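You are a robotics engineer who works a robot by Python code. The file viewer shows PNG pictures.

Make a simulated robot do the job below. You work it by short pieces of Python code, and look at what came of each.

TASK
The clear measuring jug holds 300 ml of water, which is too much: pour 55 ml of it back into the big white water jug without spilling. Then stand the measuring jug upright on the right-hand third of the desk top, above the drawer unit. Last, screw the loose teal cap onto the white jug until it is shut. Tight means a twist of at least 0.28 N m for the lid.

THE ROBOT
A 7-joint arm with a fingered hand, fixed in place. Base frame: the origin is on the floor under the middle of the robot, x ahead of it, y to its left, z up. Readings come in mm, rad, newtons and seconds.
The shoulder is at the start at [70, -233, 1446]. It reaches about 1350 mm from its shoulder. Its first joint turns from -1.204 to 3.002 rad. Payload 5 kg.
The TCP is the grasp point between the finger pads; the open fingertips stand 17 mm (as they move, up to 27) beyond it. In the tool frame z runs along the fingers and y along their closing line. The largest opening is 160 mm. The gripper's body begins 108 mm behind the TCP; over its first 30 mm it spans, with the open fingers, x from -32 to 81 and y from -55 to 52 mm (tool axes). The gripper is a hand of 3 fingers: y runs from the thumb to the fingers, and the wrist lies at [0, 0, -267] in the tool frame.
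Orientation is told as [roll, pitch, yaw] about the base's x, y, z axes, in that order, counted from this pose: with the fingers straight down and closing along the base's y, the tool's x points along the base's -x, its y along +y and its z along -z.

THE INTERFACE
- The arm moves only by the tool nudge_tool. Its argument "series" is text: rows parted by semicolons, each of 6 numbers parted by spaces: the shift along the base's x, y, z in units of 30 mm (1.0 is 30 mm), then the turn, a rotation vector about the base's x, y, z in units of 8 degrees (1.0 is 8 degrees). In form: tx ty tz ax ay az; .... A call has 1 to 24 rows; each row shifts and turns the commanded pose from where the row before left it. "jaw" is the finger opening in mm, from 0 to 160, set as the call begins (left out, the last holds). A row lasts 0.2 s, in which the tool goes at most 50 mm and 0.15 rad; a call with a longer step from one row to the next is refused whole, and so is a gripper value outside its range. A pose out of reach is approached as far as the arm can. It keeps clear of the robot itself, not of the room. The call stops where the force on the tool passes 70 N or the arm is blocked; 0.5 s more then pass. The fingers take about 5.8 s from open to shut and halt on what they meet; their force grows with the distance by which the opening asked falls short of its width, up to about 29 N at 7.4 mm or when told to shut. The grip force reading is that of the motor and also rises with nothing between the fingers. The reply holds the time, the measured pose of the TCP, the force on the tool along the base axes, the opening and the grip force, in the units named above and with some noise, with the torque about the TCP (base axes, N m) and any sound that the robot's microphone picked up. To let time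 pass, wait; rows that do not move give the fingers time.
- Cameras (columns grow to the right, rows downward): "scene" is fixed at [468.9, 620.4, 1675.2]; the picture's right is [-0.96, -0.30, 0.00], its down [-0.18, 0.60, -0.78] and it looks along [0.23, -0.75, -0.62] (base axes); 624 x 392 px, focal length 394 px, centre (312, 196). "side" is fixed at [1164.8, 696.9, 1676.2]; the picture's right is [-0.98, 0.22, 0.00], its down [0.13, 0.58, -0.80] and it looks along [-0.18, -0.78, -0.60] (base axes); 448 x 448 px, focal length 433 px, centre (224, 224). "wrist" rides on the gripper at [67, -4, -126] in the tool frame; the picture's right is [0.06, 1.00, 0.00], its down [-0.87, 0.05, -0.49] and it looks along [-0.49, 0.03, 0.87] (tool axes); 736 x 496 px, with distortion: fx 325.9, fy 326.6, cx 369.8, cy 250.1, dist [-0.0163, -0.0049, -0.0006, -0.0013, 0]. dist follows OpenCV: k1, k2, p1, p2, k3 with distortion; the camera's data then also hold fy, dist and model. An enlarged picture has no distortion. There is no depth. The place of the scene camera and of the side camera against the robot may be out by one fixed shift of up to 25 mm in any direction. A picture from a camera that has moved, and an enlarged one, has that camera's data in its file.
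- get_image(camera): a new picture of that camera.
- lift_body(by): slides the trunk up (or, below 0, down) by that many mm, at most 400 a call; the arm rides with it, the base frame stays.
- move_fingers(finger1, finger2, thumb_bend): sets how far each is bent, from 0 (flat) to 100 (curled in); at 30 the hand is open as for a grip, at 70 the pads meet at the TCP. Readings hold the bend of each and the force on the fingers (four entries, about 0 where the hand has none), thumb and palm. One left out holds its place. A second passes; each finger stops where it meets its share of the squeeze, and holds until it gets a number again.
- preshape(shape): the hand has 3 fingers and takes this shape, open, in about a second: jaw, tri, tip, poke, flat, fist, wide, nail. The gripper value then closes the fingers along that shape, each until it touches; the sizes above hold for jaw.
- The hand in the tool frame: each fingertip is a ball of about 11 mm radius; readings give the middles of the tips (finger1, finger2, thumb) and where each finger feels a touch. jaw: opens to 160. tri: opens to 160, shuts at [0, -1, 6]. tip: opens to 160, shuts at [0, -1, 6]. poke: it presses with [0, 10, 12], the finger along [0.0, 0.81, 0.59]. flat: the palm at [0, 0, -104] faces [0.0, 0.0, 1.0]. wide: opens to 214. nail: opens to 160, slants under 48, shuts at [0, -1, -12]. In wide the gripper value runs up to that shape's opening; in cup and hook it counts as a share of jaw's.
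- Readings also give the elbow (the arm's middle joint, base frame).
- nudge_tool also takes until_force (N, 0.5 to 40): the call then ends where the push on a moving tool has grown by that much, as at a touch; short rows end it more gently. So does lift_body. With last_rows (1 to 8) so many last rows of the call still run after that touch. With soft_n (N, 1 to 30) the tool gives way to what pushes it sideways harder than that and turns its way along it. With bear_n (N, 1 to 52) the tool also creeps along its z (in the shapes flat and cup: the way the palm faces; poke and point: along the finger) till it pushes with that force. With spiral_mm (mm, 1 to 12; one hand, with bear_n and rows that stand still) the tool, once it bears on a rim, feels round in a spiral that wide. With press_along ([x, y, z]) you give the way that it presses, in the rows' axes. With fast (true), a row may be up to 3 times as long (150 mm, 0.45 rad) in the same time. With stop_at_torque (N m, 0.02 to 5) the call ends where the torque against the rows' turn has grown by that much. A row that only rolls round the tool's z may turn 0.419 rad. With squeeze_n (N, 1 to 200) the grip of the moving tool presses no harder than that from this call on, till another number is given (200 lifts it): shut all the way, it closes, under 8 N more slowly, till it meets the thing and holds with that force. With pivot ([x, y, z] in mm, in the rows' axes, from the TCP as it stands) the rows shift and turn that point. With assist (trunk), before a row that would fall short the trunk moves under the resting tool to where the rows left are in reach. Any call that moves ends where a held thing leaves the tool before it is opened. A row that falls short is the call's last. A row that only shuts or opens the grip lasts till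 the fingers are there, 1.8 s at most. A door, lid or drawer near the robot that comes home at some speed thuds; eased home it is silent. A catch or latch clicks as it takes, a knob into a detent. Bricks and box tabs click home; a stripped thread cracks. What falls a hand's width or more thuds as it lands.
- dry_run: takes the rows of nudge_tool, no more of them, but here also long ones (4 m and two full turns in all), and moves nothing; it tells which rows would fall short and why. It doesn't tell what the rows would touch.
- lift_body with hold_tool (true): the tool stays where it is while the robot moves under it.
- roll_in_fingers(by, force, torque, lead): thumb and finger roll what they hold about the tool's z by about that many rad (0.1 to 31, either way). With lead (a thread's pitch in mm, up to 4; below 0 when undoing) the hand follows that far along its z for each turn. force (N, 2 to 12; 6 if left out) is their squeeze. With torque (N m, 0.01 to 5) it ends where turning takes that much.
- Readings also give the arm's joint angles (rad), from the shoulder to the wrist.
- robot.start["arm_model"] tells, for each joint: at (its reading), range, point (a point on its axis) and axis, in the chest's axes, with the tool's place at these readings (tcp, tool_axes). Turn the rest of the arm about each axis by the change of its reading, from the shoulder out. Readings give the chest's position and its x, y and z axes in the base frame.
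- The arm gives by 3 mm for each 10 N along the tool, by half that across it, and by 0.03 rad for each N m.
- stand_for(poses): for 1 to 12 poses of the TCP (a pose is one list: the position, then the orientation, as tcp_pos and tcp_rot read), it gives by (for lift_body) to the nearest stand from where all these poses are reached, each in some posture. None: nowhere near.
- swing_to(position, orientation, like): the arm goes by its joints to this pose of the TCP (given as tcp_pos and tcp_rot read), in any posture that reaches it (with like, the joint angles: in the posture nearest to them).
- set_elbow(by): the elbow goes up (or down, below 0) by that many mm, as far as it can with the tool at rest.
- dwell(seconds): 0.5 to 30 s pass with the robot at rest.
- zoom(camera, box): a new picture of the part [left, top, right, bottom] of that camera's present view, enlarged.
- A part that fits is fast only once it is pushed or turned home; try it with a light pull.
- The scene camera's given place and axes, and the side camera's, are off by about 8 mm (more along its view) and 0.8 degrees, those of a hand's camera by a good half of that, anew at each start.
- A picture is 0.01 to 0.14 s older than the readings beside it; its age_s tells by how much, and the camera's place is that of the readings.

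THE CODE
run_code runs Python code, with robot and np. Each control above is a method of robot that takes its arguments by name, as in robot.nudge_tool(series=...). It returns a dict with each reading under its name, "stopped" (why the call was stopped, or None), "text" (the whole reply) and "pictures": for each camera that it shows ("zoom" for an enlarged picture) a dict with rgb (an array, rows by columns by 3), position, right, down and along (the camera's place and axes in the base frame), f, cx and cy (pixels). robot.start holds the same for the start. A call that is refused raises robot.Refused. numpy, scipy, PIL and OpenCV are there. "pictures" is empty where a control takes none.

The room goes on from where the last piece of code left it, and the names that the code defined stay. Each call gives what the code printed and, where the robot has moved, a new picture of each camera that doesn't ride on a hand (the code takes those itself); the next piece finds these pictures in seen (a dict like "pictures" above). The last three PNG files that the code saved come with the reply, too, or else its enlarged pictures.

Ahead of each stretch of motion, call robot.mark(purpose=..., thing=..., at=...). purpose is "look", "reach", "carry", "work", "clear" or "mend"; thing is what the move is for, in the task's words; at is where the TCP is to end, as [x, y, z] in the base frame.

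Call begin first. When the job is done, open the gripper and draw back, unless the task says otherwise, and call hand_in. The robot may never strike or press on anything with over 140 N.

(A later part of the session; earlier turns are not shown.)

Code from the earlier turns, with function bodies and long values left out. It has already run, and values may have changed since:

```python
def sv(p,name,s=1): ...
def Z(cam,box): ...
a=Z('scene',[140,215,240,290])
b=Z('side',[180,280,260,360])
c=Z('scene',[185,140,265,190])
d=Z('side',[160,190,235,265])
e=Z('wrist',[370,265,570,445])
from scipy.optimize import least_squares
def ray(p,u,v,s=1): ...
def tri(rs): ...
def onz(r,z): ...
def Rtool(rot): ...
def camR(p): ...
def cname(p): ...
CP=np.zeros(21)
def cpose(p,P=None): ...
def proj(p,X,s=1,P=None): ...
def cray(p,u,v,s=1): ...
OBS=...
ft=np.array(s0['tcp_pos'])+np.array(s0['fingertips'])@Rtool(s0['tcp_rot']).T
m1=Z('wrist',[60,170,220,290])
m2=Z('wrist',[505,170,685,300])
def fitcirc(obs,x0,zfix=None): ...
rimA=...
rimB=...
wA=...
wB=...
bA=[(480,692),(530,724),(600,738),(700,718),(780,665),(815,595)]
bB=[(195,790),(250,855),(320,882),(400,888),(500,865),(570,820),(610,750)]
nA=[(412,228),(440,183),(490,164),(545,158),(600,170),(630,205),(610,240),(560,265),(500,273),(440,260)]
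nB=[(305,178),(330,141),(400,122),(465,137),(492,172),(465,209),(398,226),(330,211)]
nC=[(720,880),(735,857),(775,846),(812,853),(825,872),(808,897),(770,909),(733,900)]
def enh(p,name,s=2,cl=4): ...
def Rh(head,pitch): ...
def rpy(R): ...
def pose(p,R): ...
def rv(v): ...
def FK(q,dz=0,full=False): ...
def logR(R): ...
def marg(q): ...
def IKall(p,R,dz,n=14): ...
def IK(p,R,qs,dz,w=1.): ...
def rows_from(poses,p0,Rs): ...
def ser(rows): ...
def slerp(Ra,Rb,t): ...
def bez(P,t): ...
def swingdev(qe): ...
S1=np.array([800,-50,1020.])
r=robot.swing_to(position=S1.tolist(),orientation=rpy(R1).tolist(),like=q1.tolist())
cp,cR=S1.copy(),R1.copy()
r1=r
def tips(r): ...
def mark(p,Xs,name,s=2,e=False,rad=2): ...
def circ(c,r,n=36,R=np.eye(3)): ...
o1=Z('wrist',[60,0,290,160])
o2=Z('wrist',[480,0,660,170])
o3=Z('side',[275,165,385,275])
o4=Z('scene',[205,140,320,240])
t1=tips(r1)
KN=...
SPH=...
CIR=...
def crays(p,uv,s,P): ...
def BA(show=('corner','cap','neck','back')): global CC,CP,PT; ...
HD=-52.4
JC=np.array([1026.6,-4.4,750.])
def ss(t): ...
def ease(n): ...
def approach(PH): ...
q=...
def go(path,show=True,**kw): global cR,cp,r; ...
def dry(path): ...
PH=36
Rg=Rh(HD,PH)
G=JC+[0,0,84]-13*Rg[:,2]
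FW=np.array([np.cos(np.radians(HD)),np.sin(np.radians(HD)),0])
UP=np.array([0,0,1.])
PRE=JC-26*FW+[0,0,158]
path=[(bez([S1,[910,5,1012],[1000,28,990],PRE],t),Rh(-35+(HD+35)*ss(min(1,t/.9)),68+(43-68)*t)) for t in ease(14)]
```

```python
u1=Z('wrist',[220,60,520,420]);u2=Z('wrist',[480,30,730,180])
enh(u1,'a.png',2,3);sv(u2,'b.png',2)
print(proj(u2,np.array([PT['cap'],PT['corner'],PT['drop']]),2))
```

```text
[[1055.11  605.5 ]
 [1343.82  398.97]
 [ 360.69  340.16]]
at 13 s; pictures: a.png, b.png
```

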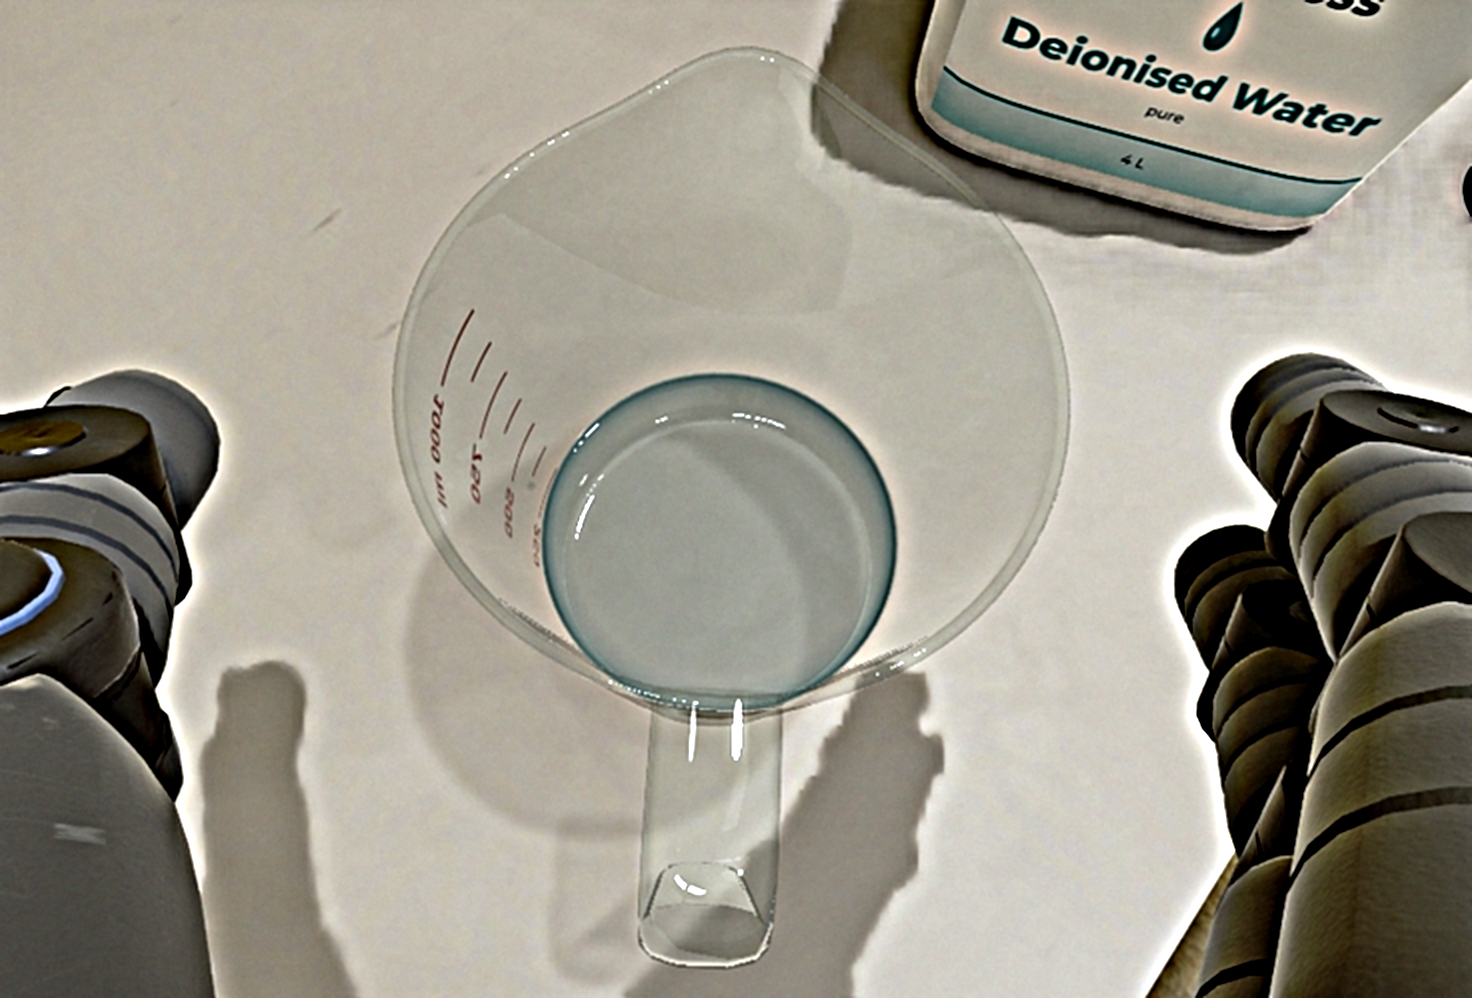

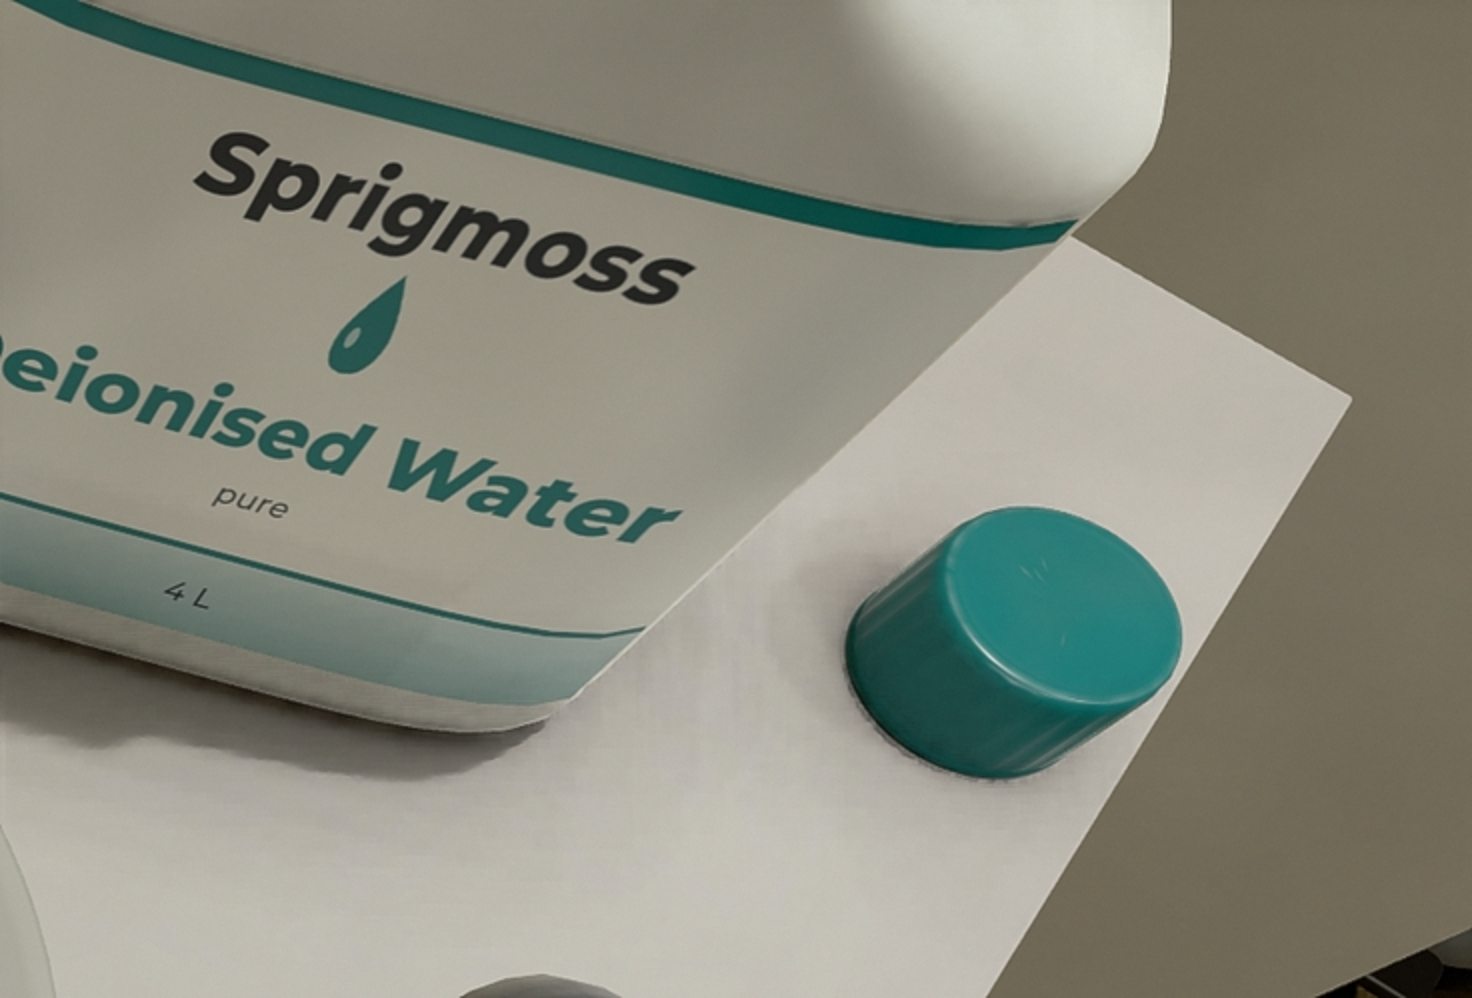

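```python
OBS['cap'].append((u2,1061,604,2));OBS['corner'].append((u2,1352,399,2))
CIR['rim'][1].append((u1,2,[(393,400),(405,305),(450,225),(410,500),(470,590),(560,667),(715,714),(880,682),(990,612),(1050,510),(1070,410),(1055,315),(1015,240)]))
CIR['water'][1].append((u1,2,[(544,540),(570,450),(640,392),(725,373),(820,402),(880,470),(897,545),(880,625),(565,625)]))
BA()
rc=CC['rim'];wc=CC['water']
def pol(X):
    v=X[:2]-rc[:2];return round(np.linalg.norm(v),1),round(np.degrees(np.arctan2(v[1],v[0])),1),round(X[2],1)
for z in (rc[2],rc[2]-3):print('lip',pol(onz(cray(u1,750,45,2),z)),pol(onz(cray(a,520,65,2),z)),pol(onz(cray(b,155,111,2),z)))
print('handle out',pol(onz(cray(u1,706,966,2),866)),'root',pol(onz(cray(u1,715,715,2),884)))
print('inner rim',pol(onz(cray(u1,405,400,2),rc[2])),pol(onz(cray(u1,1058,410,2),rc[2])))
print('bot',fitcirc([(a,2,bA),(b,2,bB),(o1,2,[(1060,745),(1130,750),(1230,715),(1310,620),(1348,500)])],[1020,-20,750,50]))
print('floor',fitcirc([(a,2,[(490,688),(540,715),(600,725),(700,705),(780,650),(808,590)]),(b,2,[(205,790),(260,845),(330,868),(400,872),(500,850),(570,803)]),(o1,2,[(1090,735),(1160,727),(1240,690),(1305,610),(1332,520)])],[1020,-20,750,50]))
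for i in range(2):print(robot.dwell(seconds=1)['text'].split('grip_width')[0])
```

```text
corner 2 [1.63 0.33]
back 2 [ 1.94 -0.12]
h4 2 [-1.62 -0.4 ]
kn 1 [-1.02  0.42]
kn 0 [ 0.01 -1.18]
kn 0 [ 1.17 -1.23]
sph [1.15 0.94 0.44 0.49 0.52 0.57 0.89]
sph [-1.01 -0.13  0.3   0.56  0.54 -1.61]
sph [-0.87 -0.42 -0.45 -0.53 -0.43 -1.15]
water 0 -0.11 0.57
water 1 0.03 0.64
water 2 -0.17 0.34
water 2 0.34 0.37
rim 0 -0.41 0.6
rim 1 0.19 0.83
rim 2 0.64 0.58
rim 2 -0.29 0.54
neckc 0 0.0 0.28
neckc 1 -0.11 0.21
neckc 2 0.11 0.41
cost 30.45254745131394 tip r 10.964607709129695
[-0.6   0.33  0.12] [ 1.1   1.26 -9.39]
[-0.18 -0.25 -0.45] [-1.63  0.22  8.38]
[ 0.2   0.01 -0.1 ] [0.82 1.96 5.56]
[-5.82  2.41 -6.36]
corner [ 848.08 -454.84  750.41] [0.52 1.   1.03]
cap [ 882.54 -328.68  771.75] [0.46 0.88 0.98]
neck [1032.84 -270.09 1005.23] [0.65 1.1  0.93]
back [1449.79 -453.11  750.36] [1.18 1.53 1.12]
water [1026.91   -4.71  793.21   50.6 ] [0.56 0.63 0.98 0.21]
rim [1026.84   -4.51  895.5    60.1 ] [0.55 0.63 0.83 0.24]
neckc [1032.92 -270.14 1005.38   21.04] [0.6  0.91 0.75 0.26]
lip (np.float64(72.4), np.float64(-51.8), np.float64(895.5)) (np.float64(70.8), np.float64(-55.4), np.float64(895.5)) (np.float64(70.7), np.float64(-53.6), np.float64(895.5))
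lip (np.float64(75.5), np.float64(-51.8), np.float64(892.5)) (np.float64(74.4), np.float64(-55.1), np.float64(892.5)) (np.float64(72.9), np.float64(-55.2), np.float64(892.5))
handle out (np.float64(100.7), np.float64(127.4), np.float64(866.0)) root (np.float64(59.3), np.float64(126.4), np.float64(884.0))
inner rim (np.float64(58.1), np.float64(47.2), np.float64(895.5)) (np.float64(57.0), np.float64(-146.9), np.float64(895.5))
bot (array([1027.3 ,   -4.61,  750.43,   50.46]), np.float64(0.7819496399541843))
floor (array([1027.45,   -5.16,  753.21,   48.96]), np.float64(0.7989858385368652))
t: 14.3
tcp_pos: [1010.7, 17.7, 908.8]
tcp_rot: [0.002, 0.822, 2.227]
ft_force: [0.9, -0.1, 0.5]
mean force: [-0.29, 0.31, -0.13]
torque: [-0.01, -0.04, 0.01]

t: 15.3
tcp_pos: [1010.7, 17.7, 908.8]
tcp_rot: [0.002, 0.822, 2.227]
ft_force: [0.0, 0.3, 0.2]
mean force: [0.01, -0.14, -0.33]
torque: [-0.01, -0.01, -0.02]
at 15 s; pictures: scene, side
```

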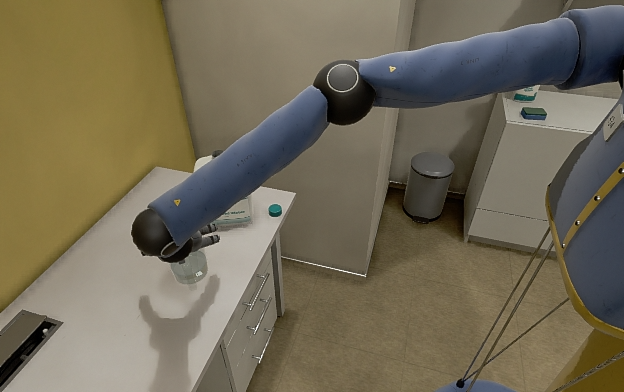

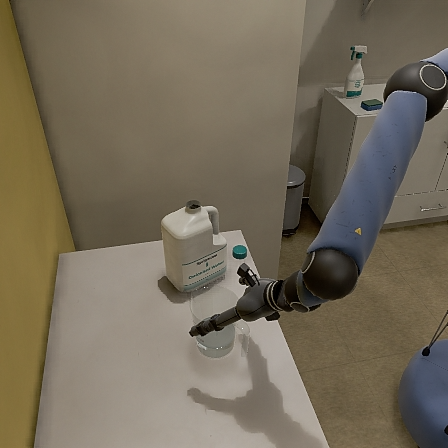

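```python
JC=np.array([1026.9,-4.6,750.3]);G=JC+[0,0,84]-13*Rg[:,2]
pa,Ra=cp.copy(),cR.copy()
path=[(bez([pa,(pa+G)/2-3*FW,G],t),slerp(Ra,Rg,t)) for t in ease(8)]
if dry(path):
    go(path,jaw=138)
    w3=robot.get_image(camera='wrist')['pictures']['wrist'];r3=r
    mark(w3,np.r_[circ(CC['water'][:3],CC['water'][3]),circ(CC['rim'][:3],CC['rim'][3]),[PT['cap']]],'w.png')
    sv(Z('side',[170,260,300,380]),'a.png',2)
    print((tips(r)-JC)@np.array([FW,np.cross(UP,FW),UP]).T)
```

```text
every row is in reach
t: 18.0
tcp_pos: [1021.5, 5.5, 843.2]
tcp_rot: [0.003, 0.944, 2.226]
ft_force: [-0.6, -0.7, 0.5]
torque: [0.02, 0.01, 0.03]
grip_width: 138.0
grip_force: 0.0
shape: jaw
bend: [35.0, 35.0, 36.0]
finger forces: [0.1, 0.0, 0.1, 0.0, 0.0, 0.1]
fingertips: [[14.9, 79.9, 6.2], [-14.7, 80.1, 5.8], [-0.1, -81.4, 4.5]]
joint angles: [1.25, -0.353, -2.19, 0.337, -1.302, -0.579, -1.326]
elbow: [553.6, -12.8, 1260.0]
joints allow a turn about the tool's z of: [6.283, -1.222]
trunk travel left (down, up): [-836.0, 104.0]
chest position: [8.3, -1.1, 1445.8]
chest axes: [[1.0, 0.0001, -0.0055], [-0.0001, 1.0, 0.0005], [0.0055, -0.0005, 1.0]]
err [1.02 1.77 1.26] [-0.13  0.03 -0.2 ] stopped None
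[[  2.19 -78.05 101.47]
 [-15.5  -78.23  77.73]
 [ -7.43  83.27  90.04]]
at 18 s; pictures: scene, side, w.png, a.png
```

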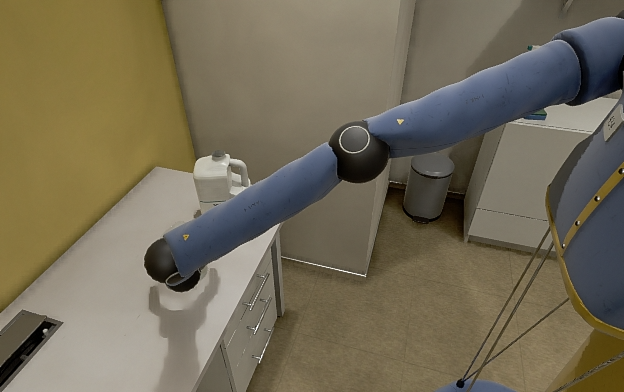

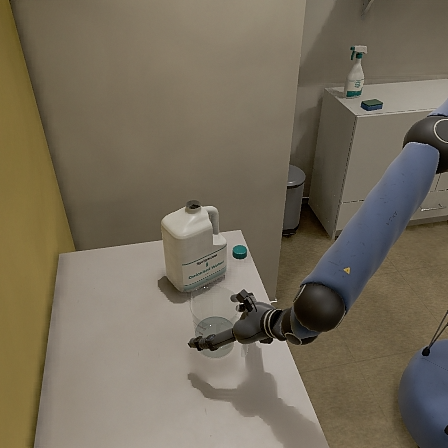

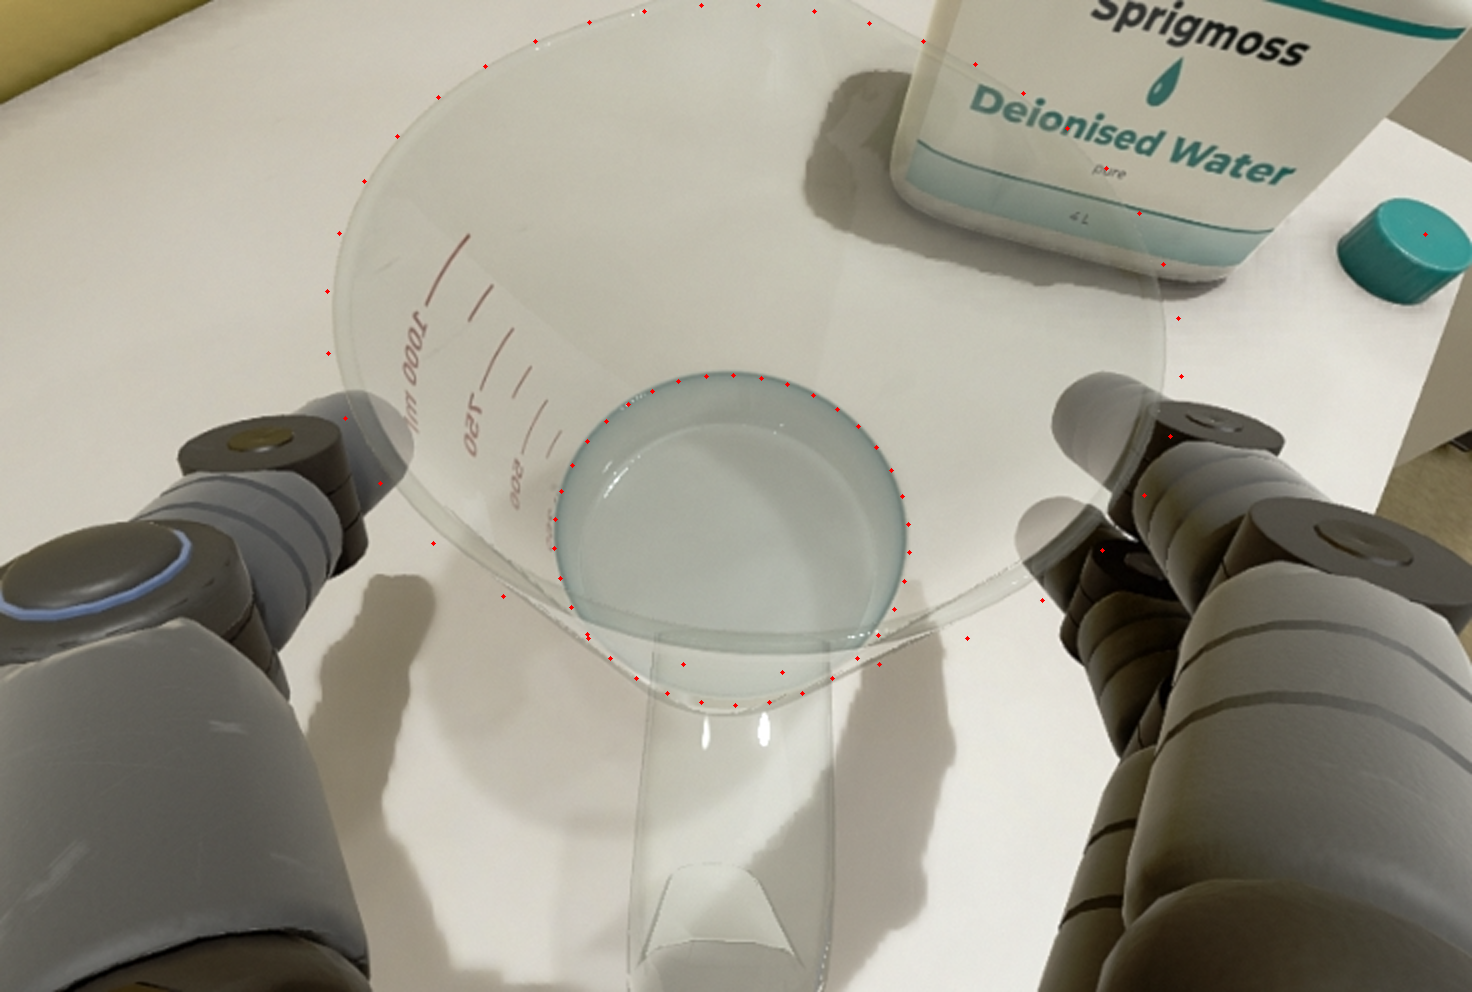

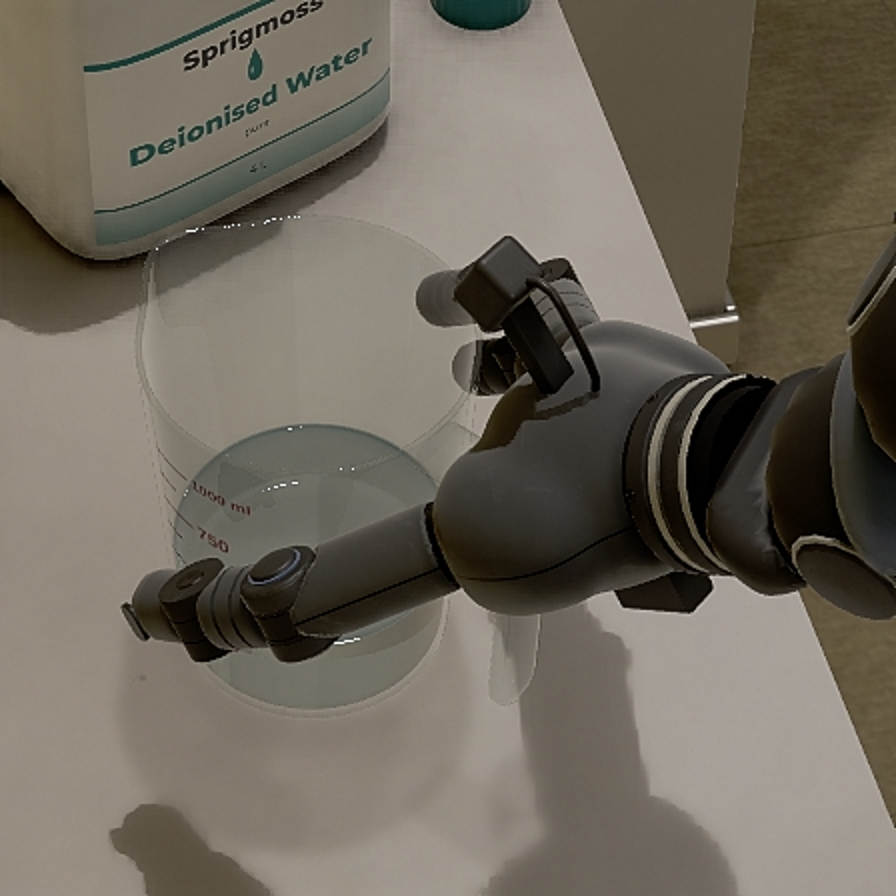

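```python
G=JC+[0,0,83]-5.3*Rg[:,2]+1.0*FW-0.8*np.cross(UP,FW)
pa=cp.copy()
path=[(pa+(G-pa)*.55,Rg),(G,Rg)]+[(G,Rg)]*7
if dry(path):
    go(path,jaw=0)
    w4=robot.get_image(camera='wrist')['pictures']['wrist'];r4=r
    mark(w4,np.r_[circ(CC['water'][:3],CC['water'][3]),circ(CC['rim'][:3],CC['rim'][3]),[PT['cap']]],'w.png')
    s4=Z('side',[170,270,270,370]);mark(s4,np.r_[circ(CC['water'][:3],CC['water'][3]),circ(CC['rim'][:3],CC['rim'][3])],'a.png')
    print((tips(r)-JC)@np.array([FW,np.cross(UP,FW),UP]).T)
```

```text
every row is in reach
t: 20.2
tcp_pos: [1024.0, -2.2, 836.8]
tcp_rot: [0.001, 0.944, 2.224]
ft_force: [0.7, 0.8, 0.0]
mean force: [-0.35, -0.17, -0.06]
torque: [0.02, -0.05, 0.0]
grip_width: 101.3
grip_force: 29.0
shape: jaw
bend: [44.0, 45.0, 44.0]
finger forces: [14.2, 14.1, 0.1, 0.0, 27.6, 0.0]
fingertips: [[15.1, 62.2, 5.8], [-14.6, 59.9, 5.8], [-0.5, -65.1, 5.1]]
touch: [[14.5, 53.9, 4.2], [-13.5, 53.1, 6.6], [0.8, -56.6, 4.7]]
joint angles: [1.234, -0.335, -2.107, 0.323, -1.278, -0.66, -1.381]
elbow: [554.0, -20.1, 1254.3]
joints allow a turn about the tool's z of: [6.283, -1.571]
trunk travel left (down, up): [-836.0, 104.0]
chest position: [8.1, -0.8, 1446.6]
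chest axes: [[1.0, 0.0, -0.0054], [0.0, 1.0, 0.0004], [0.0054, -0.0004, 1.0]]
err [-0.26  0.28  0.38] [-0.09 -0.03 -0.22] stopped None
[[  9.64 -63.08  95.36]
 [ -7.77 -60.73  71.31]
 [  0.42  64.25  83.07]]
at 20 s; pictures: scene, side, w.png, a.png
```

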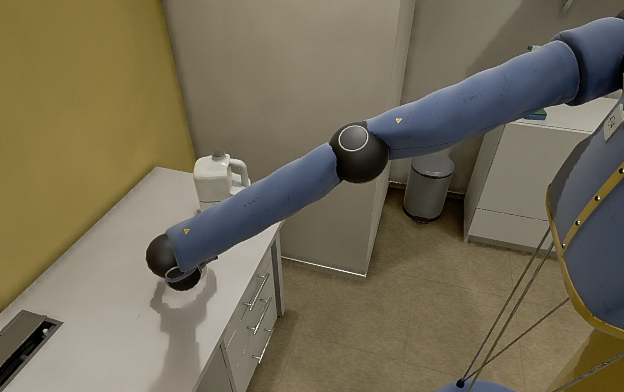

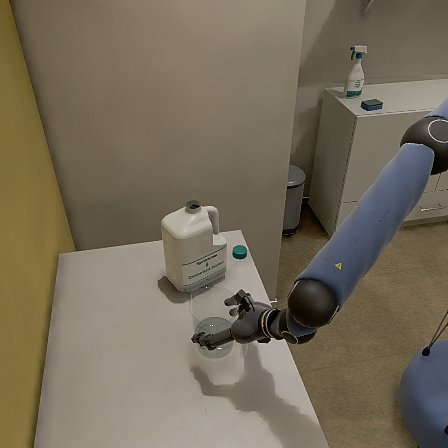

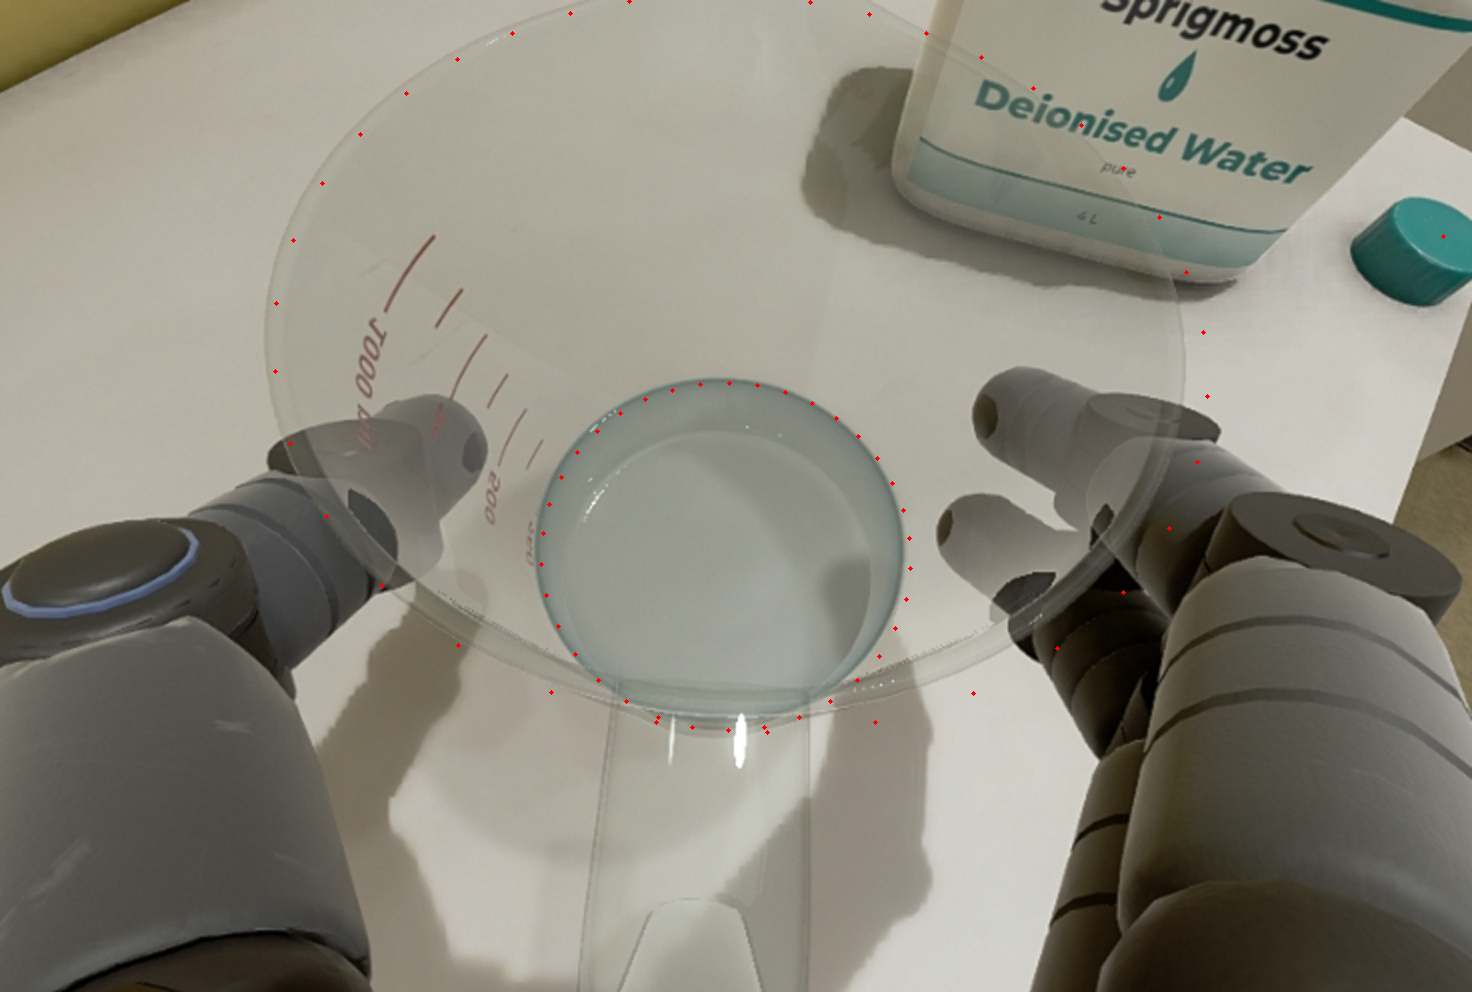

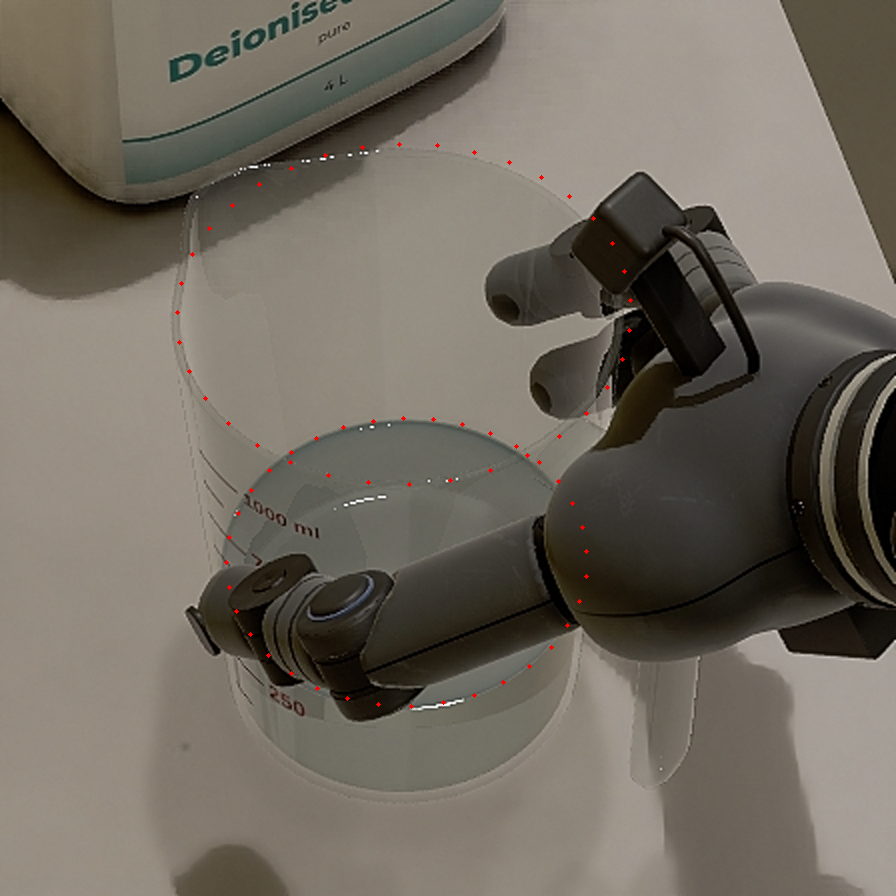

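```python
LF=np.cross(UP,FW);RJ0=np.array([FW,LF,UP]).T
J0=JC+1.1*LF
Rt4=Rtool(r4['tcp_rot']);pt4=np.array(r4['tcp_pos'])
Jt=Rt4.T@(J0-pt4);RJt=Rt4.T@RJ0     # jug frame in tool
HJ=144.7;LIP=np.array([71.5,0,HJ])
def rin(h):return 47.9+(h-3.5)*0.0665
hh=np.arange(3.75,HJ,.5)
def vol(n,dd):  # volume with n.x<=dd in jug frame
    s_=np.hypot(n[0],n[1])+1e-9;rr=rin(hh);u=np.clip((dd-n[2]*hh)/s_/rr,-1,1)
    return (rr**2*(np.pi-np.arccos(u)+u*np.sqrt(1-u*u))).sum()*.5/1000
print(vol([0,0,1],42.9))
for t in np.arange(60,80,1.):
    n=np.array([-np.sin(np.radians(t)),0,np.cos(np.radians(t))])
    print(t,[round(vol(n,n@np.array([x,0,HJ]))) for x in (57.3,60,69.5,72)])
NK=np.array([1032.9,-270.1,1005.3])
def RJ(tilt,head=HD):
    return rv([0,0,np.radians(head)])@rv([0,np.radians(tilt),0])
def tool_for(lip,tilt,head=HD):
    Rj=RJ(tilt,head);Rt=Rj@RJt.T;return np.array(lip)-Rj@LIP-Rt@Jt,Rt
def jugpose(p,R):return np.array(p)+R@Jt,R@RJt
JP=np.vstack([circ([0,0,h_],50.5+h_*.066,48) for h_ in np.linspace(0,HJ,12)]+[[LIP]])
def whitedist(X):
    Y=(X-NK)@rv([0,0,np.radians(24)])
    def box(c,hw):return np.linalg.norm(np.maximum(np.abs(Y-c)-hw,0),axis=1)
    return min(box([-5,0,-150],[85,58,110]).min(),box([0,0,-40],[42,42,22]).min(),box([-45,0,-40],[40,14,22]).min(),np.hypot(np.maximum(np.hypot(Y[:,0],Y[:,1])-21,0),np.maximum(Y[:,2],0)).min())
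L0=J0+RJ0@LIP;L1=NK-8*FW+[0,0,26]
path=[]
for t in ease(24):
    lip=bez([L0,L0+[-4,-12,110],L1+[12,70,40],L1],t);tl=56*ss(np.clip((t-.04)/.96,0,1))*.6+56*.4*np.clip((t-.04)/.96,0,1)
    p,R=tool_for(lip,tl);path.append((p,R));o,Rj=jugpose(p,R);X=o+JP@Rj.T
    print(lip.round(),round(tl),'clear',round(whitedist(X)),'low',round(X[:,2].min()-750.3,1),'fing',round(whitedist(p+np.array([[15,70,6],[15,80,-40],[0,-70,5]])@R.T)))
dry(path)
```

```text
300.618942179756
60.0 [383, 351, 249, 225]
61.0 [361, 329, 229, 206]
62.0 [340, 308, 210, 187]
63.0 [319, 288, 191, 169]
64.0 [299, 268, 173, 152]
65.0 [279, 248, 156, 136]
66.0 [259, 229, 139, 120]
67.0 [240, 211, 124, 105]
68.0 [222, 193, 109, 91]
69.0 [204, 175, 94, 78]
70.0 [186, 159, 81, 65]
71.0 [169, 142, 68, 54]
72.0 [153, 127, 56, 43]
73.0 [137, 112, 46, 34]
74.0 [122, 98, 36, 25]
75.0 [108, 84, 27, 18]
76.0 [94, 71, 19, 12]
77.0 [80, 59, 13, 7]
78.0 [68, 48, 7, 3]
79.0 [56, 37, 3, 1]
[1071.  -61.  897.] 0 clear 124 low 1.7 fing 161
[1071.  -61.  901.] 0 clear 124 low 6.4 fing 160
[1071.  -63.  909.] 0 clear 122 low 14.0 fing 159
[1070.  -65.  919.] 1 clear 120 low 24.1 fing 158
[1069.  -69.  930.] 2 clear 117 low 36.2 fing 156
[1068.  -74.  943.] 4 clear 112 low 50.0 fing 154
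[1066.  -80.  957.] 7 clear 105 low 65.1 fing 150
[1064.  -89.  971.] 10 clear 97 low 81.2 fing 145
[1062. -100.  984.] 13 clear 89 low 97.9 fing 138
[1059. -112.  997.] 17 clear 83 low 115.1 fing 131
[1056. -126. 1009.] 22 clear 78 low 132.2 fing 123
[1053. -140. 1019.] 26 clear 75 low 148.9 fing 117
[1049. -156. 1028.] 31 clear 72 low 164.8 fing 112
[1046. -172. 1035.] 36 clear 65 low 179.3 fing 108
[1043. -187. 1039.] 40 clear 60 low 191.8 fing 105
[1040. -202. 1042.] 44 clear 58 low 202.1 fing 100
[1037. -215. 1043.] 47 clear 51 low 209.9 fing 96
[1035. -228. 1043.] 50 clear 43 low 215.2 fing 93
[1033. -239. 1041.] 52 clear 37 low 218.3 fing 91
[1031. -247. 1038.] 54 clear 33 low 219.4 fing 89
[1030. -254. 1036.] 55 clear 31 low 219.3 fing 88
[1029. -260. 1034.] 55 clear 28 low 218.6 fing 87
[1028. -263. 1032.] 56 clear 27 low 217.8 fing 85
[1028. -264. 1031.] 56 clear 26 low 217.5 fing 84
every row is in reach
at 20 s; pictures: scene, side
```

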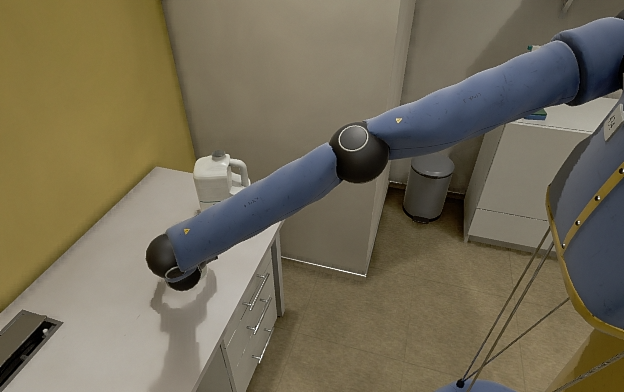

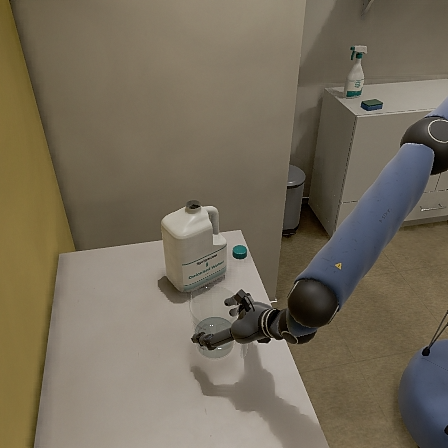

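```python
L1=NK-8*FW+[0,0,30]
path=[];cl=[]
for t in ease(24):
    lip=bez([L0,L0+[-4,-12,110],L1+[12,70,35],L1],t);u=np.clip((t-.04)/.96,0,1);tl=48*(.6*ss(u)+.4*u)
    p,R=tool_for(lip,tl);path.append((p,R));o,Rj=jugpose(p,R);cl.append(round(whitedist(o+JP@Rj.T)))
print(cl)
def model(r):
    o,Rj=jugpose(r['tcp_pos'],Rtool(r['tcp_rot']))
    return o+np.vstack([circ([0,0,HJ],59.6),circ([0,0,0],50.5),[LIP]])@Rj.T
if min(cl)>15 and dry(path):
    robot.mark(purpose='carry',thing='clear measuring jug',at=path[-1][0].round().tolist())
    go(path);r5=r
    w5=robot.get_image(camera='wrist')['pictures']['wrist']
    M=np.vstack([model(r),circ(NK,21,16)])
    mark(w5,M,'w.png')
    s5=Z('side',[160,165,260,265]);mark(s5,M,'a.png')
    c5=Z('scene',[160,115,270,215]);mark(c5,M,'b.png')
```

```text
[124, 124, 122, 120, 117, 112, 105, 97, 89, 83, 78, 75, 72, 65, 61, 59, 52, 45, 40, 36, 34, 30, 28, 27]
every row is in reach
t: 25.9
tcp_pos: [969.5, -190.3, 1050.5]
tcp_rot: [0.007, 0.105, 2.225]
ft_force: [-0.4, 0.1, -4.7]
torque: [-0.08, -0.03, 0.0]
grip_width: 100.5
grip_force: 28.9
shape: jaw
bend: [44.0, 45.0, 45.0]
finger forces: [13.7, 13.5, 0.0, 0.1, 27.2, 0.0]
fingertips: [[15.1, 62.2, 5.8], [-14.6, 59.9, 5.8], [-0.5, -65.1, 5.1]]
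touch: [[15.3, 53.8, 5.6], [-13.7, 53.1, 6.9], [1.1, -57.6, 5.9]]
joint angles: [1.785, 0.339, -2.101, 1.208, -1.236, 0.241, -1.356]
elbow: [599.4, -386.2, 1540.2]
joints allow a turn about the tool's z of: [4.363, -1.745]
trunk travel left (down, up): [-836.0, 104.0]
chest position: [9.2, -3.7, 1444.5]
chest axes: [[1.0, -0.0001, -0.0063], [0.0001, 1.0, 0.0031], [0.0063, -0.0031, 1.0]]
err [ 0.09  0.52 -1.72] [-0.07  0.21 -0.04] stopped None
at 26 s; pictures: scene, side, w.png, a.png, b.png
```

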